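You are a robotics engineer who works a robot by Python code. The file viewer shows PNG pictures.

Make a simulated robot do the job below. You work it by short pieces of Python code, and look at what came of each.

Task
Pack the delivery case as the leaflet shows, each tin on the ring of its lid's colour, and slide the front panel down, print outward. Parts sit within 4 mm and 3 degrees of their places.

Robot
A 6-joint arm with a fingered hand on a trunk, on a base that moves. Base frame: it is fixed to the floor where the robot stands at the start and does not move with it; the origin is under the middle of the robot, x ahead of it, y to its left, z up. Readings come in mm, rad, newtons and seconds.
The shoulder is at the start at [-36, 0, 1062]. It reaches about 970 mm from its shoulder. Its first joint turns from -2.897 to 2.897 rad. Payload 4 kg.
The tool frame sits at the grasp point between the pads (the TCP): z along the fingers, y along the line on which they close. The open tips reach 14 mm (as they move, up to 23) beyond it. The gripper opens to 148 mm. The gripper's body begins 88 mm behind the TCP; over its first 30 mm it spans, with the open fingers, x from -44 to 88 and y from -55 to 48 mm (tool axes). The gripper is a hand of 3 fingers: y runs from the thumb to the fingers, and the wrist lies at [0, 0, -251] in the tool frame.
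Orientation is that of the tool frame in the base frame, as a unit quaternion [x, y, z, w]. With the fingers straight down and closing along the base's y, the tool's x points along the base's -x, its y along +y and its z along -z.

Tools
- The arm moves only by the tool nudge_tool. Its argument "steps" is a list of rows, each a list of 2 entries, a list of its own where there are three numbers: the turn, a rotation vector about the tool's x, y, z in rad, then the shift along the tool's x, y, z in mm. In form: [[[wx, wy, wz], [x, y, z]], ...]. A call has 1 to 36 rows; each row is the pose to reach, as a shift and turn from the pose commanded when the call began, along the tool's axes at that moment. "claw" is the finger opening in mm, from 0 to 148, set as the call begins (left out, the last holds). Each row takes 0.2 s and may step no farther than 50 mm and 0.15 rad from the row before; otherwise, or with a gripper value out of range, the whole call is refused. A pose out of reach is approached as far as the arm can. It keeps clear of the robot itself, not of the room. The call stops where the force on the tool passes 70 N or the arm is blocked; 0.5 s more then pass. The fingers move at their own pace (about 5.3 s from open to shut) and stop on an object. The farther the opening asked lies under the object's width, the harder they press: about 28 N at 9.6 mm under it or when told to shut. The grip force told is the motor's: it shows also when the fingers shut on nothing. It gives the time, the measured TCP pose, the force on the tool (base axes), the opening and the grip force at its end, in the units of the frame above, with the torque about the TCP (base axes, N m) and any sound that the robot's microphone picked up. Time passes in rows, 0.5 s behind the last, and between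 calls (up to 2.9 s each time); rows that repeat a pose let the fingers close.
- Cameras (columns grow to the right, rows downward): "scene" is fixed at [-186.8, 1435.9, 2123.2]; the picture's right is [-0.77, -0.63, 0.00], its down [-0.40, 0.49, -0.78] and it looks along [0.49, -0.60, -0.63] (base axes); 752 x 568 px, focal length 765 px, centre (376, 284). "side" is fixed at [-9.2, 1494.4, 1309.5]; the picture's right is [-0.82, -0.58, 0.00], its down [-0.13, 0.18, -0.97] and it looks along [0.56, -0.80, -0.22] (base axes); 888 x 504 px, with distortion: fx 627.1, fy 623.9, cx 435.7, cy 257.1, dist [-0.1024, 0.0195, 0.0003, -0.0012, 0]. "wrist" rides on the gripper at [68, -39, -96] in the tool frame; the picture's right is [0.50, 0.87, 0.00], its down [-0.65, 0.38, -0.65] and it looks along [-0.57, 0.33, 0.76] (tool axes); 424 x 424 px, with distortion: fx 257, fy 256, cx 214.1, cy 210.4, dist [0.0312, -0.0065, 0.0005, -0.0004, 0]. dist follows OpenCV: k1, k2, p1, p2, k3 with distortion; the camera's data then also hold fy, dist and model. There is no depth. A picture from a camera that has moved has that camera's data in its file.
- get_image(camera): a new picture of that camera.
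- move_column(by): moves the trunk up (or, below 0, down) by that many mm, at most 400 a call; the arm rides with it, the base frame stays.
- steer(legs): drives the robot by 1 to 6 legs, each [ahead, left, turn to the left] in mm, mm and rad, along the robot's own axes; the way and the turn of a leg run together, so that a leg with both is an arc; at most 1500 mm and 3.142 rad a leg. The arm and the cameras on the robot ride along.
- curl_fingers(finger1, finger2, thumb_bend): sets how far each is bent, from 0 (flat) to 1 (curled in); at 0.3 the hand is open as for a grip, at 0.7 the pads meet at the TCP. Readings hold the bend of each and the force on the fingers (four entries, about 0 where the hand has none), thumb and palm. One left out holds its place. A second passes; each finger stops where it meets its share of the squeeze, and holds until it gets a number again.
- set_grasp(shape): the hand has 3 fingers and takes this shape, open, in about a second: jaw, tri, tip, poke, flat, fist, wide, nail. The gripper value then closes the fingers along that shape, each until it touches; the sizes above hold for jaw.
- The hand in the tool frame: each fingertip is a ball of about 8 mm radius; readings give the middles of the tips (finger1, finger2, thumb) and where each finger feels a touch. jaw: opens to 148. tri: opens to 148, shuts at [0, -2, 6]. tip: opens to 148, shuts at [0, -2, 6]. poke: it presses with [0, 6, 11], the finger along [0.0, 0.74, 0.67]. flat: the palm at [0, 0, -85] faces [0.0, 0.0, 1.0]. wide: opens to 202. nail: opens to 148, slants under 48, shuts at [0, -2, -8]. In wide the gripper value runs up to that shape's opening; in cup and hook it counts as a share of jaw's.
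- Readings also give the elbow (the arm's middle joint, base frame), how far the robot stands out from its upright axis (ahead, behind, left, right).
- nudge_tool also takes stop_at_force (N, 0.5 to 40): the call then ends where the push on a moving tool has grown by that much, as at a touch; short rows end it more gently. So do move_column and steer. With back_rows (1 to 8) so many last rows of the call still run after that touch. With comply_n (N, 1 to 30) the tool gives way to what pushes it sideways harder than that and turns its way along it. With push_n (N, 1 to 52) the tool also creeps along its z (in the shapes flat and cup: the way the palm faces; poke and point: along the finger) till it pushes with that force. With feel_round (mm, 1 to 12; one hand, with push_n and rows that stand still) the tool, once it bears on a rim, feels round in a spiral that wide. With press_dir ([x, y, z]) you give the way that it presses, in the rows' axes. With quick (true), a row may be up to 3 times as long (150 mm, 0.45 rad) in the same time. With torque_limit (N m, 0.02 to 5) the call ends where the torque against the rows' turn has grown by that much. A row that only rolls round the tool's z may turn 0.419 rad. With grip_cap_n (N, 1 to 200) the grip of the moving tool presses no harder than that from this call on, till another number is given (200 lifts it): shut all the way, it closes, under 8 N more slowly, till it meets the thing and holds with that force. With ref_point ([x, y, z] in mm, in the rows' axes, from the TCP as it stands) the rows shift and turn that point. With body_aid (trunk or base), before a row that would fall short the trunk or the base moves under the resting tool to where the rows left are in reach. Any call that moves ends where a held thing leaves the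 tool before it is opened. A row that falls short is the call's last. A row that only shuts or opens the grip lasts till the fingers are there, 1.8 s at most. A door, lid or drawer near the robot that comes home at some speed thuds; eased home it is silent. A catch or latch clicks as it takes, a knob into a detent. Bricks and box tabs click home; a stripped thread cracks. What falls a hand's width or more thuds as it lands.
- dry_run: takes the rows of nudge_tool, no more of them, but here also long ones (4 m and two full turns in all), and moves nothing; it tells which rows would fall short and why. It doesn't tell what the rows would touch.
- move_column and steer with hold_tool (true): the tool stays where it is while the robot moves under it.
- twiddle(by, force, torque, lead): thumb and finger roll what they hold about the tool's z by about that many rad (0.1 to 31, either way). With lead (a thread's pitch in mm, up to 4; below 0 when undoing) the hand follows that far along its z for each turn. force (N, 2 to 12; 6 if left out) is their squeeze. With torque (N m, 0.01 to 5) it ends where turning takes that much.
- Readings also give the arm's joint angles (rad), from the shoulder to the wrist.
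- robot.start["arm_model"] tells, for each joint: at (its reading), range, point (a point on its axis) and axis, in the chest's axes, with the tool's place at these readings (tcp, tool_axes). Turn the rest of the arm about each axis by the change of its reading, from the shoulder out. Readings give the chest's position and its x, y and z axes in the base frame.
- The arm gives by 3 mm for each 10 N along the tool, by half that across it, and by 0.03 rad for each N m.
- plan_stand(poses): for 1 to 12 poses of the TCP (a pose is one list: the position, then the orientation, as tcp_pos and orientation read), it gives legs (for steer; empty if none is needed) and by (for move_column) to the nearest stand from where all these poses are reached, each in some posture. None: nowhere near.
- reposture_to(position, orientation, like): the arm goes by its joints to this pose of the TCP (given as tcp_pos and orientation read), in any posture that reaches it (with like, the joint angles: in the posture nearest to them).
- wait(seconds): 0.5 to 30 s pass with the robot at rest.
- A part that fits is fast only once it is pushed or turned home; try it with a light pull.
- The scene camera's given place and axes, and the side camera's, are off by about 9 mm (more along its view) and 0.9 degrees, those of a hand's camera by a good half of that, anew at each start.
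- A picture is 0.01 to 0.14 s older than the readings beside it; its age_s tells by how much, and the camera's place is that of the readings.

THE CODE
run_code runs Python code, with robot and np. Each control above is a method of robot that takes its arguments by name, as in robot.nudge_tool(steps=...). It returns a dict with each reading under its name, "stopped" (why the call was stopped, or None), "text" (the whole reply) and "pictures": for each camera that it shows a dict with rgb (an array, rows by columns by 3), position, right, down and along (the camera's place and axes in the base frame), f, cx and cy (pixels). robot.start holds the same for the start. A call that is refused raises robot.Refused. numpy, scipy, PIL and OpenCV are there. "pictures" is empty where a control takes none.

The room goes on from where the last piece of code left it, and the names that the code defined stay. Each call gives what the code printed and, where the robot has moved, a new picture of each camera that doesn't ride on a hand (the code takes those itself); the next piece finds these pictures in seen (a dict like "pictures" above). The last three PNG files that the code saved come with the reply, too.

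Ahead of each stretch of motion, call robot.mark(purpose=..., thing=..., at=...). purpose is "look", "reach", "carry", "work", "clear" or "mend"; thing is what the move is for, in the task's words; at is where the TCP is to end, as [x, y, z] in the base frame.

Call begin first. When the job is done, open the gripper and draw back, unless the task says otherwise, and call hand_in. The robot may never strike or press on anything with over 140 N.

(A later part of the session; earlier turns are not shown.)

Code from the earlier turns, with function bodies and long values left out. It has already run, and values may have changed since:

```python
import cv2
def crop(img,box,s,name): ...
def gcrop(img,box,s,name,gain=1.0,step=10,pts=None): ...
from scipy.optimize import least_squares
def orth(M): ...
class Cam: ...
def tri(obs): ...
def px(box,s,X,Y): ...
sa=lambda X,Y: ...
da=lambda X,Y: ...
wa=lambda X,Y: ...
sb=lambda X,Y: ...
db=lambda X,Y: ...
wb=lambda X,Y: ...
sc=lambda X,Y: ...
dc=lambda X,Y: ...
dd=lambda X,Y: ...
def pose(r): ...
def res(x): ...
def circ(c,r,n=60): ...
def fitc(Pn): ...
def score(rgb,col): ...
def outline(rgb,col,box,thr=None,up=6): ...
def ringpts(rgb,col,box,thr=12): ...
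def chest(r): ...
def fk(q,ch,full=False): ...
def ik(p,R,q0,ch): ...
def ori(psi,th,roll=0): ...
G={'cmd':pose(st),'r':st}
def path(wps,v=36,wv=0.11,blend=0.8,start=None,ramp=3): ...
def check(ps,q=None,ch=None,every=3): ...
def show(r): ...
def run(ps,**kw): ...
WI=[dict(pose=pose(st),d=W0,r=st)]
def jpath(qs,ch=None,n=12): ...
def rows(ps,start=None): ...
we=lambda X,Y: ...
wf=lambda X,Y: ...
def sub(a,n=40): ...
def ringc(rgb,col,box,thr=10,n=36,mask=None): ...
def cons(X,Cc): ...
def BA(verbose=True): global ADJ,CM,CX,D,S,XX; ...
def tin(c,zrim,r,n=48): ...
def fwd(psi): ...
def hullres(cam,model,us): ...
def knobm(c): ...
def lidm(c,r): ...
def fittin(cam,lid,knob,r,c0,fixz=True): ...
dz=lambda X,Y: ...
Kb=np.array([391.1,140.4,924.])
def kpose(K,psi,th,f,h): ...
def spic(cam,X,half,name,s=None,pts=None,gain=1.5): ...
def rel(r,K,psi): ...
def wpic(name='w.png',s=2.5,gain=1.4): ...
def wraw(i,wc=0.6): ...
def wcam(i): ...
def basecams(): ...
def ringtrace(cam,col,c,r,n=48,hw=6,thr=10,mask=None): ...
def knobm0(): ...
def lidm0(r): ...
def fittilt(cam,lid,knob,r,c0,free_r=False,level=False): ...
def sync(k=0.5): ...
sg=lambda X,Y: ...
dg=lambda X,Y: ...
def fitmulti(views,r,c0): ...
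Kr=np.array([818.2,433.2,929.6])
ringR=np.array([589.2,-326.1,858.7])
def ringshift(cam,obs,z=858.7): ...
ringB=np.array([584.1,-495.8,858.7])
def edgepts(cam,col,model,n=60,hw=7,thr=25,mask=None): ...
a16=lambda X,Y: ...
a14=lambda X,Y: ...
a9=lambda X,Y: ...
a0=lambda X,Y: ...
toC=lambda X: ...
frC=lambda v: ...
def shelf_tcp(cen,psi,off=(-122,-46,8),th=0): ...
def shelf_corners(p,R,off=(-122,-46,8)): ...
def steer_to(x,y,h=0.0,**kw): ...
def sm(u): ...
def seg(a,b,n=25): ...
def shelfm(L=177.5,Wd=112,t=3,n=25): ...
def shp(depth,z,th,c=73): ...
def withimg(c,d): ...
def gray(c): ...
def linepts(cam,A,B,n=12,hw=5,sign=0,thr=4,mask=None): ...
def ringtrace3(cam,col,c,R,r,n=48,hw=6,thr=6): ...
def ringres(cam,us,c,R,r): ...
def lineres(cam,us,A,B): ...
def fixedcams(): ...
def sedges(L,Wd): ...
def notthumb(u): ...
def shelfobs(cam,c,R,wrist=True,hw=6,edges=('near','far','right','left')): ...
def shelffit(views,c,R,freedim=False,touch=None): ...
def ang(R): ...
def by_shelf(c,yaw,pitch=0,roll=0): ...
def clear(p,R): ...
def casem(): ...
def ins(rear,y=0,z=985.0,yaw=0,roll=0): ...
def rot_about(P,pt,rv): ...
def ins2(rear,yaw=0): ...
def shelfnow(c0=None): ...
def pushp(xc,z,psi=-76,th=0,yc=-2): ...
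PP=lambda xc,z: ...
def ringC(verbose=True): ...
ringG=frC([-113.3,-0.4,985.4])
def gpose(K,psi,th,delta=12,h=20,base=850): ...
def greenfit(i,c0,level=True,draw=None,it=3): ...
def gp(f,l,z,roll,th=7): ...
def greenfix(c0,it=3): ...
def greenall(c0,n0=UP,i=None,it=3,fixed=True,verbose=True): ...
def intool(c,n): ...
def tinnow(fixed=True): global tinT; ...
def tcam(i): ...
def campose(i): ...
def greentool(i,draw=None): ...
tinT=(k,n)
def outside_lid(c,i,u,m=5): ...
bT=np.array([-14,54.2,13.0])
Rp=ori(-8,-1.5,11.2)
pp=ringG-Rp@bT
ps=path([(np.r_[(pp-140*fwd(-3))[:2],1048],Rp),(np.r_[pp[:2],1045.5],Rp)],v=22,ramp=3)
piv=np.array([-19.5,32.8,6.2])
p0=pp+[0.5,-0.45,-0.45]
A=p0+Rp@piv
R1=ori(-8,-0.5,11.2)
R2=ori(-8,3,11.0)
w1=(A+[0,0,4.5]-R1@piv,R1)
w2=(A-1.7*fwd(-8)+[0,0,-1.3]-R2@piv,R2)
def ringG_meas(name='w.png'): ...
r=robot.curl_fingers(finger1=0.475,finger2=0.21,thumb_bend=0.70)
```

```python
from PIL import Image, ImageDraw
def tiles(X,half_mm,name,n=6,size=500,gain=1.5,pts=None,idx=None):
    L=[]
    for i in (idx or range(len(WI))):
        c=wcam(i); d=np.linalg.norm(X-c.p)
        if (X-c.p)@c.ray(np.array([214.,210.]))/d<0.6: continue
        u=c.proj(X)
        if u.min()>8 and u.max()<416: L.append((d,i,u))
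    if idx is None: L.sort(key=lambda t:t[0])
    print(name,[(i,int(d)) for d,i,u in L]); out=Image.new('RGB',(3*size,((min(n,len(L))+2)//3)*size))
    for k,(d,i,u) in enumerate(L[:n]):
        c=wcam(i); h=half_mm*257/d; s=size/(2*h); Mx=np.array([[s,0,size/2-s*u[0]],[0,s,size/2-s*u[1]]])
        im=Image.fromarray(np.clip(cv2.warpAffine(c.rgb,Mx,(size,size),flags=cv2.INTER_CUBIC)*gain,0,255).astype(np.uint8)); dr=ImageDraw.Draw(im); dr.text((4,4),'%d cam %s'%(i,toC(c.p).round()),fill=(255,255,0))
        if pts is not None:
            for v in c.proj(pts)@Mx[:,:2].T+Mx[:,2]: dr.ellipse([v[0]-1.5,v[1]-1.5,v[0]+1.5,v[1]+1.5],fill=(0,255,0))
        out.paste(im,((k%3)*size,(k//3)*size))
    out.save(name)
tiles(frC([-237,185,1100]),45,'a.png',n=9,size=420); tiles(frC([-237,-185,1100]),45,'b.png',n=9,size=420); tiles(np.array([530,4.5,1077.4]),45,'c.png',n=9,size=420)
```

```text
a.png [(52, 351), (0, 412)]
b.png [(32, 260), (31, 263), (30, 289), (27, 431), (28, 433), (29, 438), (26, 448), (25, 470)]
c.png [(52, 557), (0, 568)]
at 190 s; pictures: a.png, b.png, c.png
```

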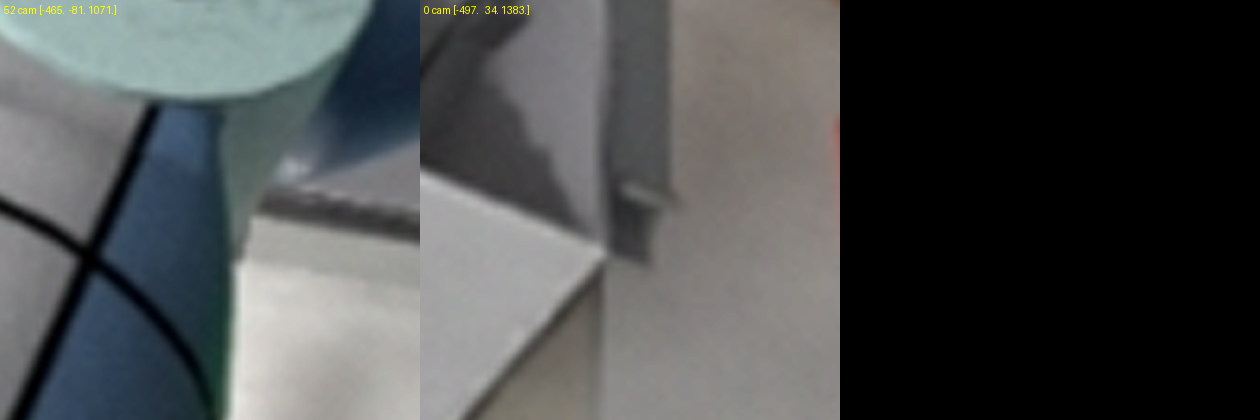

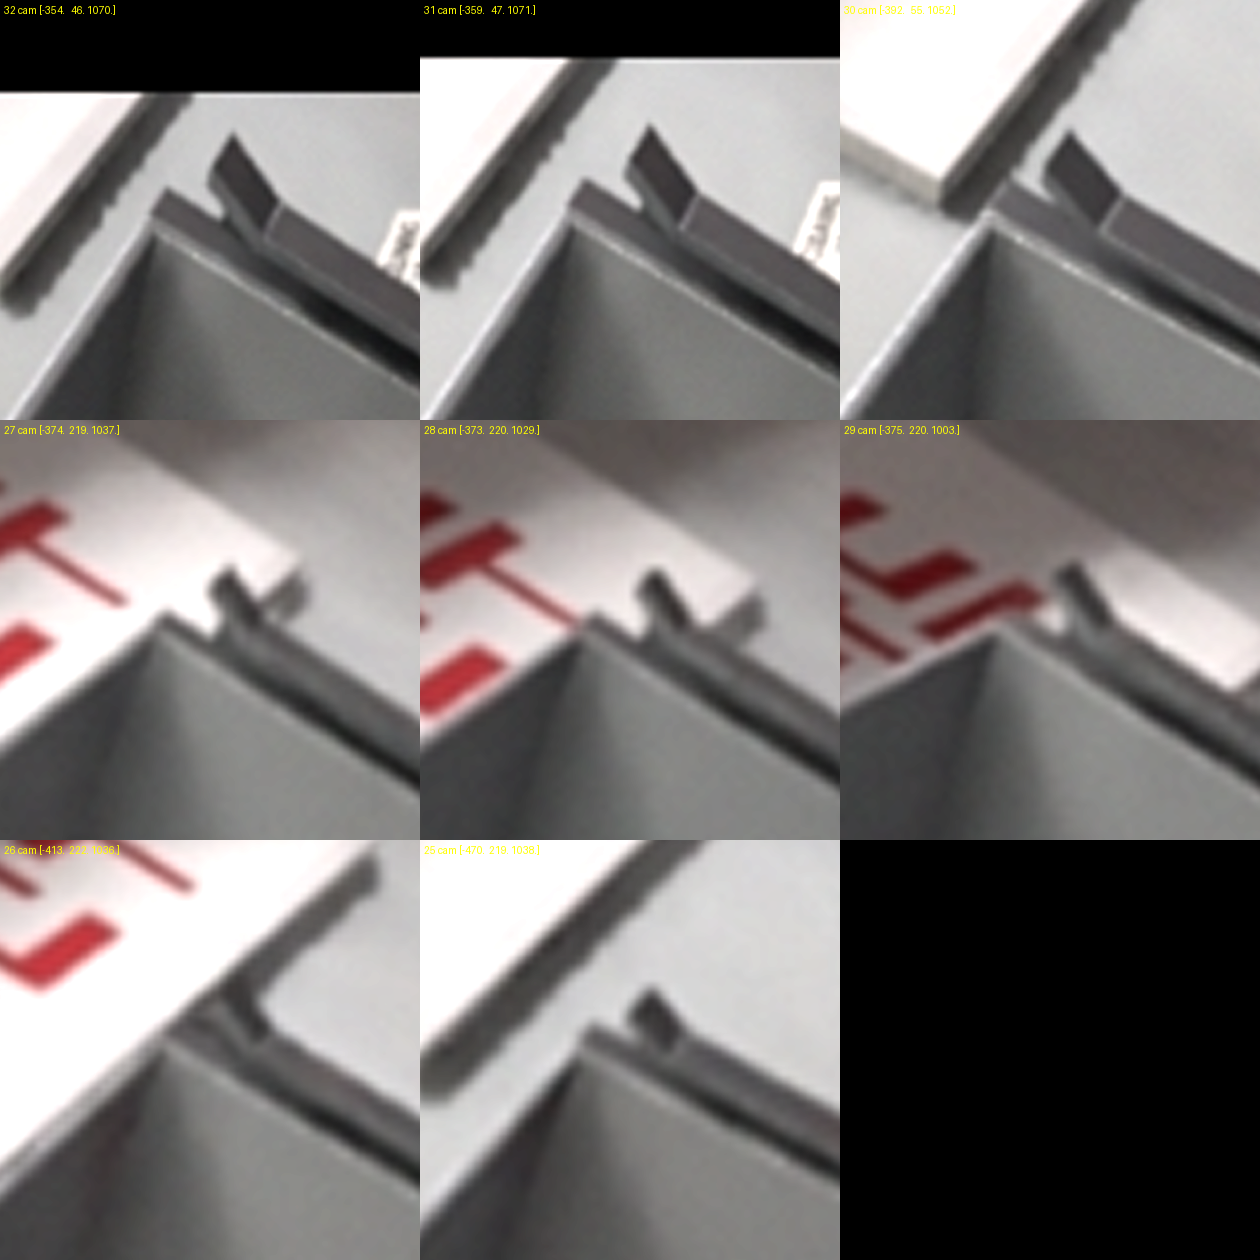

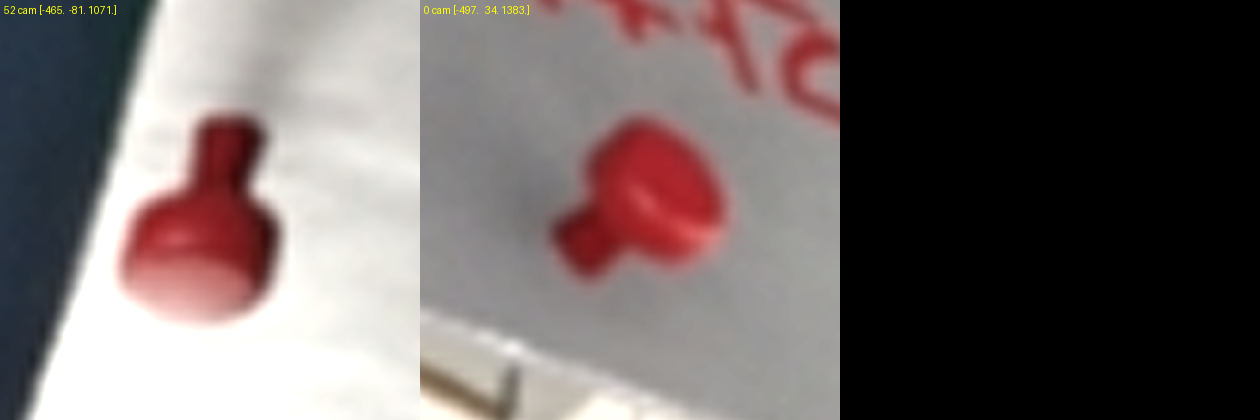

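```python
def tpx(i,X,half_mm,size,u):
    c=wcam(i); d=np.linalg.norm(X-c.p); s=size/(2*half_mm*257/d); return c.proj(X)+(np.array(u,float)%size-size/2)/s
def onC(c,u,ax,val):
    o=toC(c.p); d=toC(c.p+c.ray(np.array(u,float)))-o; return o+d*(val-o[ax])/d[ax]
XR=frC([-237,-185,1100]); XL=frC([-237,185,1100])
P={'rear top inner':{32:(151,213),31:(568,208),30:(988,210)},'rear top outer':{32:(167,187),31:(586,179),30:(1009,181)},
   'flare top inner-back':{32:(208,184),31:(624,177),30:(1043,176)},'flare top inner-front':{32:(216,168),31:(633,160),30:(1050,163)},'flare top outer-front':{32:(234,133),31:(650,123),30:(1071,129)},
   'kink inner-front':{32:(266,235),31:(681,228),30:(1102,229)},'kink inner-back':{32:(258,246),31:(673,240),30:(1095,238)},'kink outer-front':{32:(281,203),31:(698,194),30:(1122,193)},'notch':{32:(222,218),31:(640,210),30:(1061,208)},'roof inner corner':{32:(156,236),31:(573,233),30:(992,236)}}
for nm,o in P.items():
    print(nm)
    for i,u in o.items():
        v=tpx(i,XR,45,420,u); print('   ',i,onC(wcam(i),v,1,-180.4),onC(wcam(i),v,1,-191))
for nm,u in {'roof corner':(606,256),'web top a':(608,258),'web top b':(651,266),'flare in':(622,190),'flare out':(678,205),'flare in back':(616,197)}.items():
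    v=tpx(0,XL,45,420,u); print(nm,onC(wcam(0),v,2,1108.4),onC(wcam(0),v,2,1102))
tiles(XL,25,'a.png',n=1,size=500,idx=[0],gain=1.8)
tiles(frC([-237,185,865]),35,'b.png',n=9,size=420); tiles(frC([-237,-185,865]),35,'c.png',n=9,size=420)
```

```text
rear top inner
    32 [-233.59 -180.4  1107.68] [-227.97 -191.   1109.43]
    31 [-234.08 -180.4  1108.4 ] [-228.26 -191.   1110.14]
    30 [-234.21 -180.4  1108.09] [-227.1  -191.   1110.64]
rear top outer
    32 [-238.71 -180.4  1106.25] [-233.33 -191.   1107.95]
    31 [-239.92 -180.4  1106.78] [-234.37 -191.   1108.45]
    30 [-240.89 -180.4  1105.71] [-234.07 -191.   1108.15]
flare top inner-back
    32 [-242.73 -180.4  1100.63] [-237.54 -191.   1102.06]
    31 [-243.57 -180.4  1101.49] [-238.2  -191.   1102.91]
    30 [-244.77 -180.4  1100.98] [-238.13 -191.   1103.2 ]
flare top inner-front
    32 [-245.58 -180.4  1100.09] [-240.52 -191.   1101.49]
    31 [-246.71 -180.4  1100.84] [-241.48 -191.   1102.23]
    30 [-247.42 -180.4  1100.32] [-240.9  -191.   1102.52]
flare top outer-front
    32 [-251.66 -180.4  1098.87] [-246.88 -191.   1100.22]
    31 [-253.08 -180.4  1099.82] [-248.15 -191.   1101.16]
    30 [-254.4  -180.4  1098.27] [-248.19 -191.   1100.38]
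kink inner-front
    32 [-240.84 -180.4  1090.45] [-235.56 -191.   1091.4 ]
    31 [-241.44 -180.4  1091.37] [-235.96 -191.   1092.31]
    30 [-241.71 -180.4  1090.94] [-234.93 -191.   1092.71]
kink inner-back
    32 [-238.55 -180.4  1091.13] [-233.17 -191.   1092.11]
    31 [-238.95 -180.4  1092.01] [-233.36 -191.   1092.98]
    30 [-239.57 -180.4  1091.67] [-232.7  -191.   1093.48]
kink outer-front
    32 [-246.58 -180.4  1089.7 ] [-241.57 -191.   1090.61]
    31 [-247.77 -180.4  1090.4 ] [-242.58 -191.   1091.3 ]
    30 [-249.28 -180.4  1089.22] [-242.84 -191.   1090.92]
notch
    32 [-239.27 -180.4  1097.4 ] [-233.92 -191.   1098.68]
    31 [-240.32 -180.4  1097.99] [-234.79 -191.   1099.25]
    30 [-241.32 -180.4  1097.53] [-234.52 -191.   1099.6 ]
roof inner corner
    32 [-230.69 -180.4  1106.21] [-224.93 -191.   1107.89]
    31 [-230.78 -180.4  1106.85] [-224.8  -191.   1108.52]
    30 [-230.18 -180.4  1106.92] [-222.89 -191.   1109.41]
roof corner [-229.94  183.41 1108.4 ] [-223.71  186.89 1102.  ]
web top a [-229.62  184.09 1108.4 ] [-223.38  187.58 1102.  ]
web top b [-232.16  193.18 1108.4 ] [-225.99  196.88 1102.  ]
flare in [-248.99  176.08 1108.4 ] [-243.21  179.39 1102.  ]
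flare out [-251.14  188.22 1108.4 ] [-245.41  191.81 1102.  ]
flare in back [-246.57  176.08 1108.4 ] [-240.73  179.39 1102.  ]
a.png [(0, 412)]
b.png [(14, 252), (16, 293), (7, 329), (9, 344), (52, 406), (0, 598)]
c.png [(32, 330), (31, 333), (30, 341), (29, 449), (28, 457), (27, 460), (26, 475), (25, 497), (0, 619)]
at 190 s; pictures: a.png, b.png, c.png
```

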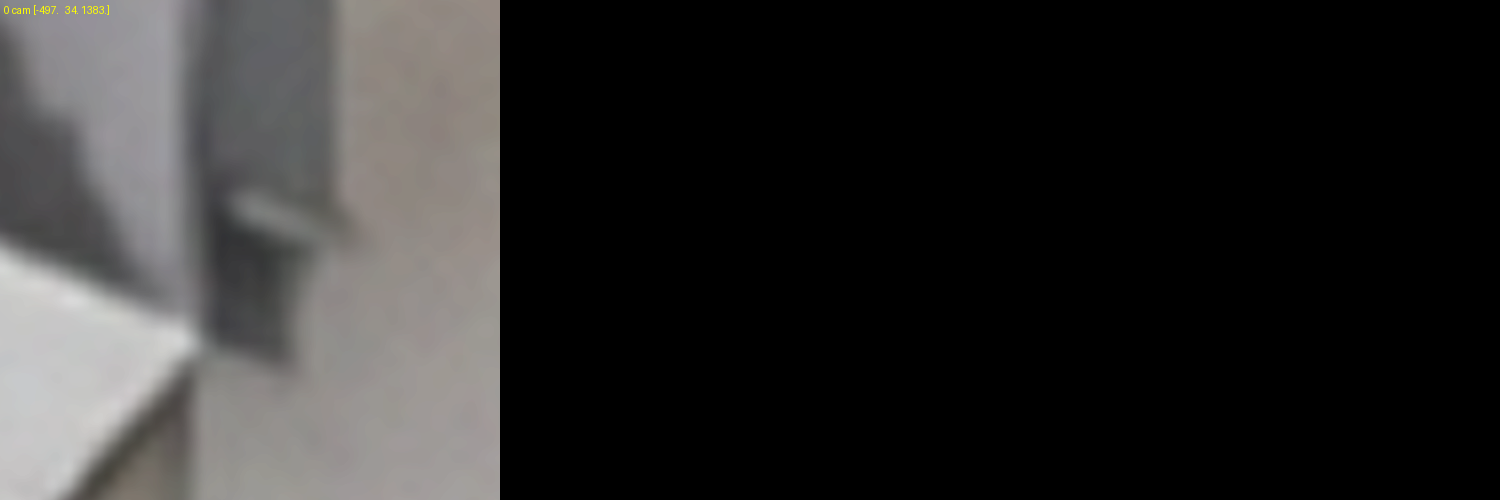

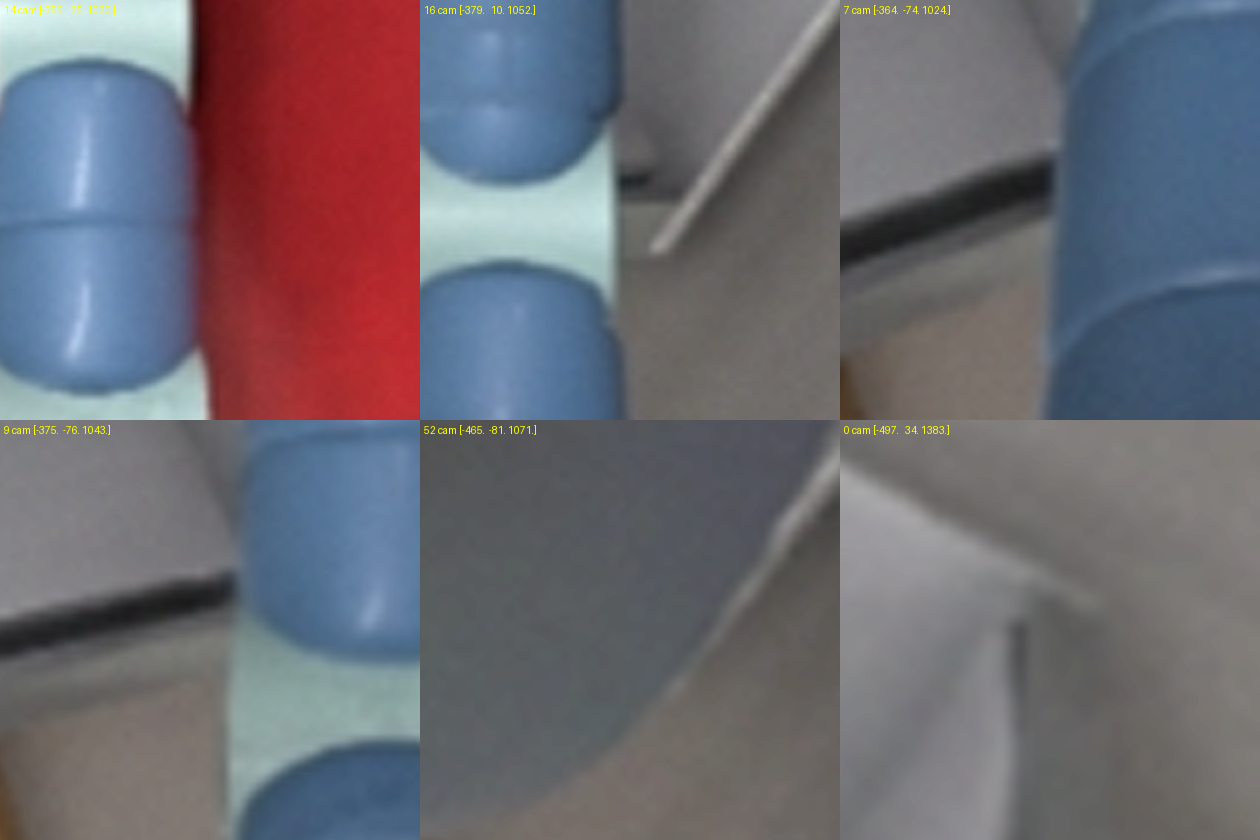

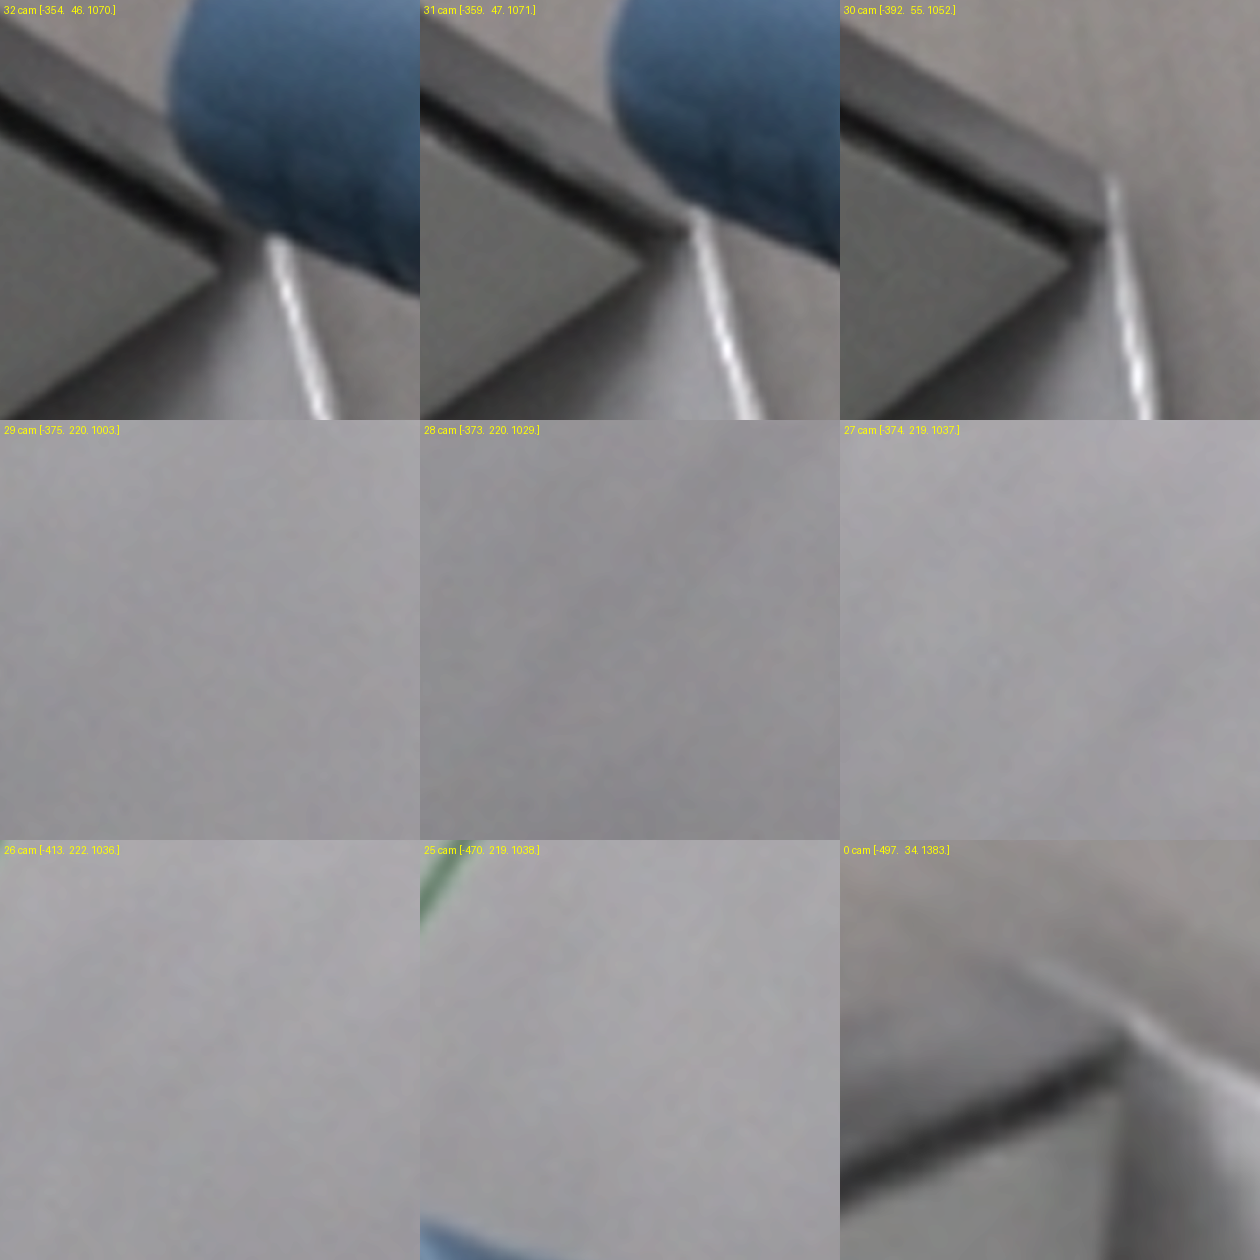

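```python
p,R=G['cmd']
ps=path([(p+[0,0,2.5],R)],v=2.5,ramp=1)
ps+=path([(p-25*fwd(-8)+[0,0,5],R),(p-70*fwd(-8)+[0,0,7],ori(-8,2,10)),(p-150*fwd(-8)+[0,0,8],ori(-7,1,8))],v=26,ramp=3,start=ps[-1])
r=run(ps)
wpic('w.png'); c=wcam(len(WI)-1)
u=ringtrace(c,'g',ringG,57.4,n=120,hw=6,thr=8); u=u[hullres(c,ringG+[0,0,60]+lidm0(55),u)<-8]; sh=ringshift(c,[(u,ringG,57.4)],985.4); print(len(u),sh); cen=ringG+sh[0]
h=cv2.convexHull(c.proj(cen+[0,0,60]+lidm0(55)).astype(np.float32))[:,0]; h2=cv2.convexHull(c.proj(cen+[0,0,60]+knobm0()).astype(np.float32))[:,0]
gcrop(c.rgb,(0,0,424,424),2.5,'w.png',1.8,pts=np.r_[c.proj(circ(cen,57.4,24)),c.proj(circ(cen,41,24)),h[::3],h2[::3],c.proj([frC(v) for v in seg([-223.3,-100,985.4],[-223.3,178,985.4],30)])])
```

```text
t 192.5 stop None | tcp [ 430.7 -401.9 1042.9] err [0.01 0.77 0.61] [ 0.33 -0.05 -0.29]
  F [-0.6, 0.2, 0.9] T [0.0, 0.01, 0.02] gap 39.5 grip 0.0 ff [0.0, 0.1, 0.0, 0.0, 0.0, 0.0] bend [0.47, 0.21, 0.7]
  tips [[44.1, 25.1, 5.5], [-80.4, 45.7, 0.5], [-0.3, -7.6, 6.5]] q [1.105, 0.749, 0.0, 1.616, 2.098, 1.309, 0.822] base [-19.1, 125.6, -0.033]
   {"joints allow a turn about the tool's z of": [2.094, -3.84]}
wrist pic 56
48 (array([ 1.85,  0.35, -0.85]), np.float64(0.17977026912995211))
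at 192 s; pictures: scene, side, w.png
```

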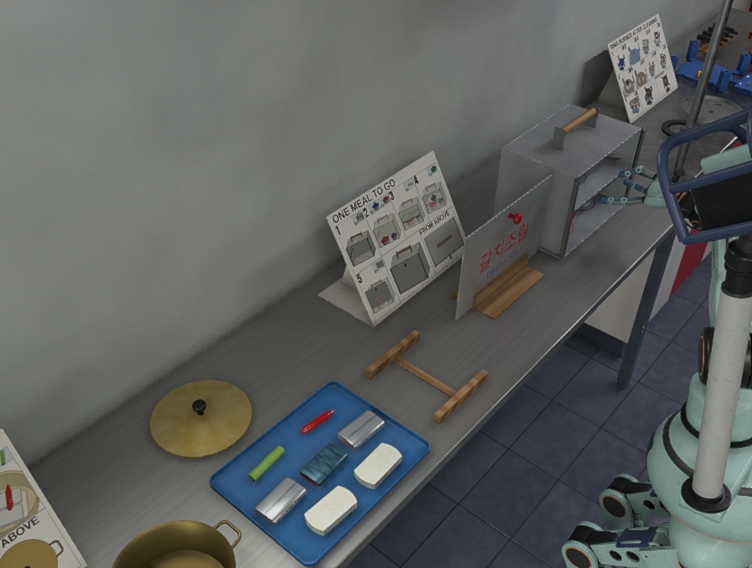

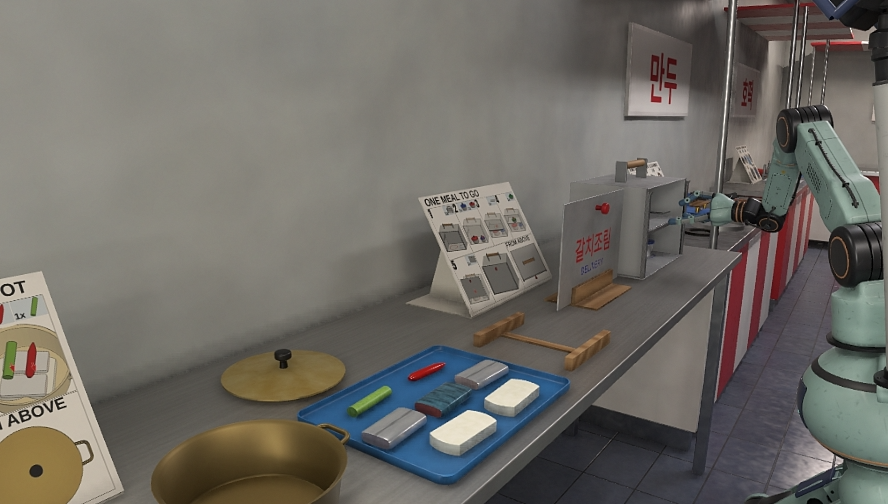

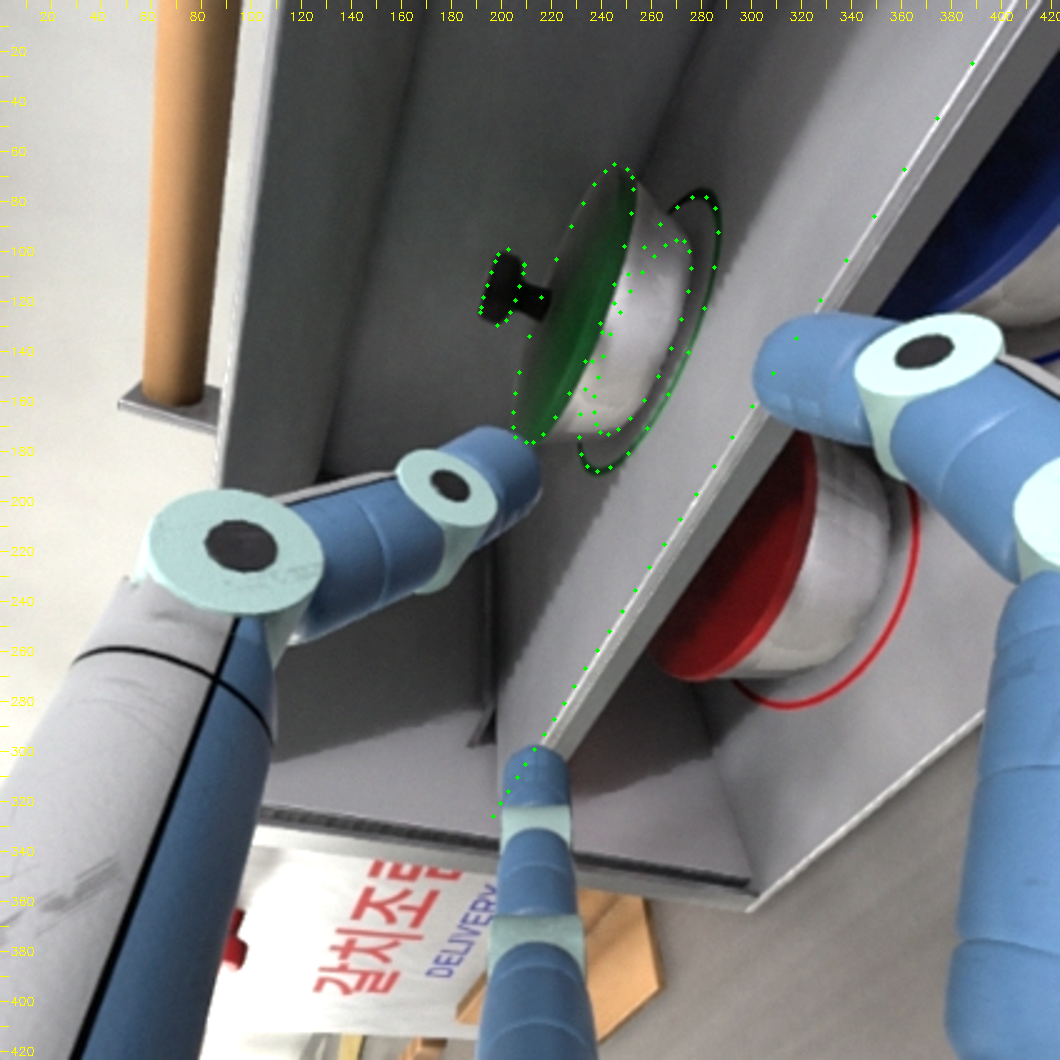

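```python
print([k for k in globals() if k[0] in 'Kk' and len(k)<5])
for i,col,ring,rr,name,box,s in [(56,'r',ringR,72.85,'a.png',(250,160,400,310),6),(52,'b',ringB,53.75,'b.png',(290,0,424,140),6)]:
    c=wcam(i); u=ringtrace(c,col,ring,rr,n=120,hw=6,thr=8); u=u[hullres(c,ring+[0,0,60]+lidm0(rr-2.4),u)<-6]; sh=ringshift(c,[(u,ring,rr)]); cen=ring+sh[0]; print(col,len(u),sh)
    for H in (56,58,60,62,64,66,68,70,72,74,76):
        e=edgepts(c,col,cen+[0,0,H]+lidm0(rr-2.4),hw=8,thr=15)
        if len(e)>3: print(H,len(e),np.median(np.abs(hullres(c,cen+[0,0,H]+lidm0(rr-2.4),e))).round(2))
    gcrop(c.rgb,box,s,name,1.8,pts=np.r_[c.proj(circ(cen,rr,30)),c.proj(circ(cen,(rr-5)*0.78,40))])
```

```text
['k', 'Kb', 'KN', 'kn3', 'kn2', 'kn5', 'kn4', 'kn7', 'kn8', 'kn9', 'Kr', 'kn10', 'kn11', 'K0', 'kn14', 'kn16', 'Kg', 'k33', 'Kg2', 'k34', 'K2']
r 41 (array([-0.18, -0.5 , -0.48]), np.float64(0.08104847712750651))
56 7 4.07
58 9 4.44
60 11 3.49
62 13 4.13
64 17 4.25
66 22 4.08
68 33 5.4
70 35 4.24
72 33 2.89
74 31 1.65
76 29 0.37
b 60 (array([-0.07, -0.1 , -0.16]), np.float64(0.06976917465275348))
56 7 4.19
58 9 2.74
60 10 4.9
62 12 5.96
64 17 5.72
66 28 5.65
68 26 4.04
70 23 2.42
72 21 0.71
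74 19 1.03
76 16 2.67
at 192 s; pictures: a.png, b.png
```

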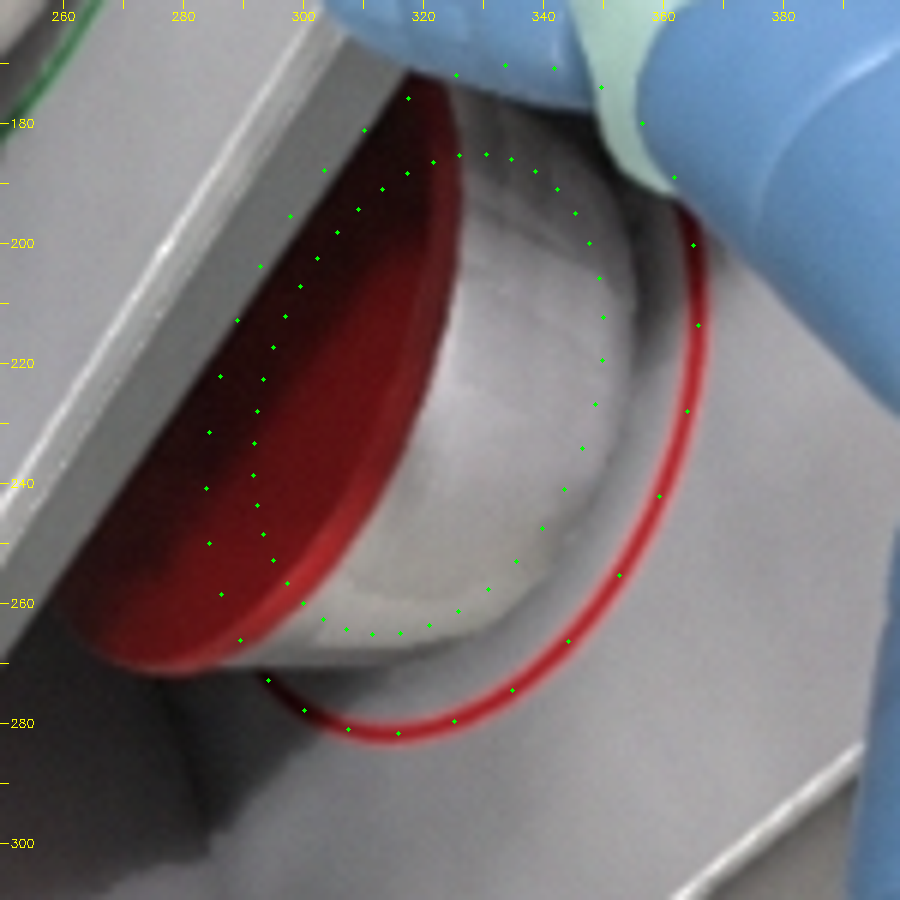

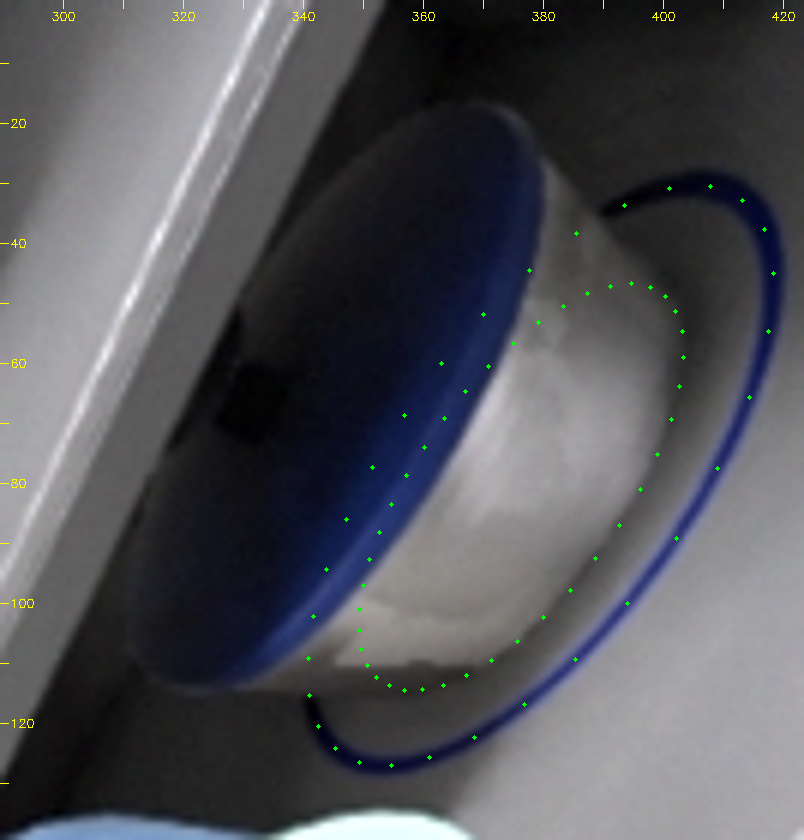

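```python
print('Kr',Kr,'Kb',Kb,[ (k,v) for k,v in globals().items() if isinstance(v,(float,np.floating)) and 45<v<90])
for col,ring,rr,idx in [('r',ringR,72.85,[16,17,18,25,26,27,28,29,30,31,32,56]),('b',ringB,53.75,[9,10,16,17,30,31,32,52,56])]:
    V=[]
    for i in idx:
        c=wcam(i)
        try:
            u=ringtrace(c,col,ring,rr,n=120,hw=6,thr=8); H=76 if col=='r' else 73; u=u[hullres(c,ring+[0,0,H]+lidm0(rr-2.4),u)<-6]
            if len(u)<15: continue
            sh=ringshift(c,[(u,ring,rr)]); cen=ring+sh[0]
            e=edgepts(c,col,cen+[0,0,H]+lidm0(rr-2.4),hw=6,thr=15); print(col,i,toC(c.p).round(),len(u),sh[0],round(sh[1],2),len(e))
            if len(e)>10 and sh[1]<0.5: V.append((i,c,cen,e))
        except Exception as ex: pass
    f=lambda x:np.concatenate([hullres(c,cen+[x[0],x[1],H+x[2]]+lidm0(rr-2.4+x[3]),e) for i,c,cen,e in V])
    s=least_squares(f,np.zeros(4),jac=lambda x:np.array([(f(x+d)-f(x-d))/0.1 for d in np.eye(4)*0.05]).T,loss='cauchy',f_scale=0.5); print(col,'all',s.x,np.median(np.abs(s.fun))); x0=s.x
    for i,c,cen,e in V:
        f=lambda x:hullres(c,cen+[x[0],x[1],H+x0[2]]+lidm0(rr-2.4+x0[3]),e)
        s=least_squares(f,x0[:2],jac=lambda x:np.array([(f(x+d)-f(x-d))/0.1 for d in np.eye(2)*0.05]).T,loss='cauchy',f_scale=0.5); print('  ',i,s.x,np.median(np.abs(s.fun)))
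```

```text
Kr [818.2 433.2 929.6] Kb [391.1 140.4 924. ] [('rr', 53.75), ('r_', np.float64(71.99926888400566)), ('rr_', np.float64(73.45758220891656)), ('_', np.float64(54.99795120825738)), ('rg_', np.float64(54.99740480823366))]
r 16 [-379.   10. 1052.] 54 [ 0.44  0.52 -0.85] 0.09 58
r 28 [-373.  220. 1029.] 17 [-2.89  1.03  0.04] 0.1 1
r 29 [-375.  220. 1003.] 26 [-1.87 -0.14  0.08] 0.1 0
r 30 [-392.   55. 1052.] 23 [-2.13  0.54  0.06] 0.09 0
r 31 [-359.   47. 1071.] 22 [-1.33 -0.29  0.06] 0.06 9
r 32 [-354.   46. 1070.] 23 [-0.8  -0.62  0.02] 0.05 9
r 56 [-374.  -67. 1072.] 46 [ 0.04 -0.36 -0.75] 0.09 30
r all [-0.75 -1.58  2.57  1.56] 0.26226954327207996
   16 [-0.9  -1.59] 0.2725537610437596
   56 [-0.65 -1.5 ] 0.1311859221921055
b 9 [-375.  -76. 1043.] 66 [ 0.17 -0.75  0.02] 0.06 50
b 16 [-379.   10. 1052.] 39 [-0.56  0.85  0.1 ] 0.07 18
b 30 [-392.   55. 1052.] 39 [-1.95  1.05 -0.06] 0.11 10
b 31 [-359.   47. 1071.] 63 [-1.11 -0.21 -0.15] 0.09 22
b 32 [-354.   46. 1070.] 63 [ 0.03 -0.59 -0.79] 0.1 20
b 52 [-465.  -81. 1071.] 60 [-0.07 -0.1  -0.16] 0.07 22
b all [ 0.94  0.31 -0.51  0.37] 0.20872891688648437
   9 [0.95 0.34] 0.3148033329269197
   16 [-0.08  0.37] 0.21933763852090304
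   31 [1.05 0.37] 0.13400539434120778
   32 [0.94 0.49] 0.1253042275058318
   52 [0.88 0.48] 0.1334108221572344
at 192 s; pictures: none, as the robot has not moved
```

```python
Kp=np.array([523,4.5,1077.4]); Rk=ori(-1.35,-1.3,0)
robot.mark(purpose='reach',thing='front panel',at=[531.,4.3,1077.6])
ps=path([([412,-330,1052],ori(-6,0.5,6)),([412,-150,1070],ori(-3,-0.6,2)),([452,-5,1076],Rk),(Kp-36*Rk[:,2],Rk)],v=36,blend=1.0,ramp=3); check(ps); print(len(ps))
d=robot.dry_run(steps=rows(ps)); print(d['text'])
if 'every row' in d['text']:
    r=run(ps,claw=48,grip_cap_n=20); wpic('w.png'); spic('side',Kp,50,'s1.png'); spic('scene',Kp,50,'s2.png')
```

```text
0 [ 429. -397. 1043.] [1.1  0.74 0.   1.63 2.1  1.32 0.81] e0.0 dq0.02 elb [ 107. -126. 1287.] wr [ 180. -367. 1047.]
3 [ 414. -320. 1053.] [1.07 0.59 0.   1.92 2.14 1.39 0.64] e0.0 dq0.11 elb [ 104.  -87. 1327.] wr [ 165. -294. 1055.]
6 [ 412. -218. 1063.] [0.97 0.43 0.   2.2  2.23 1.44 0.47] e0.0 dq0.09 elb [ 105.  -34. 1362.] wr [ 162. -200. 1062.]
9 [ 422. -118. 1071.] [0.79 0.3  0.   2.42 2.38 1.46 0.32] e0.0 dq0.07 elb [ 106.   20. 1385.] wr [ 171. -106. 1068.]
12 [ 454.  -25. 1075.] [0.5  0.23 0.   2.51 2.65 1.41 0.2 ] e0.0 dq0.10 elb [ 111.   66. 1395.] wr [ 203.  -17. 1070.]
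15 [ 487.    5. 1077.] [0.36 0.24 0.   2.46 2.77 1.35 0.16] e0.0 dq0.01 elb [ 121.   80. 1392.] wr [ 236.   11. 1071.]
16
every row is in reach
fingertips at the last pose, as now bent (base frame): [[493.0, -38.0, 1052.0], [490.0, 86.0, 1032.0], [493.0, 6.0, 1086.0]]
t 196.1 stop None | tcp [ 486.4    5.4 1076.9] err [-0.62  0.05  0.32] [ 0.42 -0.14 -0.19]
  F [-0.1, 0.4, -0.2] T [0.03, 0.02, 0.0] gap 48.5 grip 0.0 ff [0.1, 0.0, 0.0, 0.1, 0.0, 0.1] bend [0.57, 0.57, 0.56]
  tips [[27.6, 16.0, 5.9], [-28.0, 16.7, 6.1], [-0.5, -31.9, 6.4]] q [0.363, 0.234, 0.0, 2.464, 2.773, 1.353, 0.166] base [-19.1, 125.6, -0.033]
   {"joints allow a turn about the tool's z of": [2.793, -3.142]}
wrist pic 57
s1.png side box (555, 158) s 10
s2.png scene box (467, 168) s 10
at 196 s; pictures: scene, side, w.png, s1.png, s2.png
```

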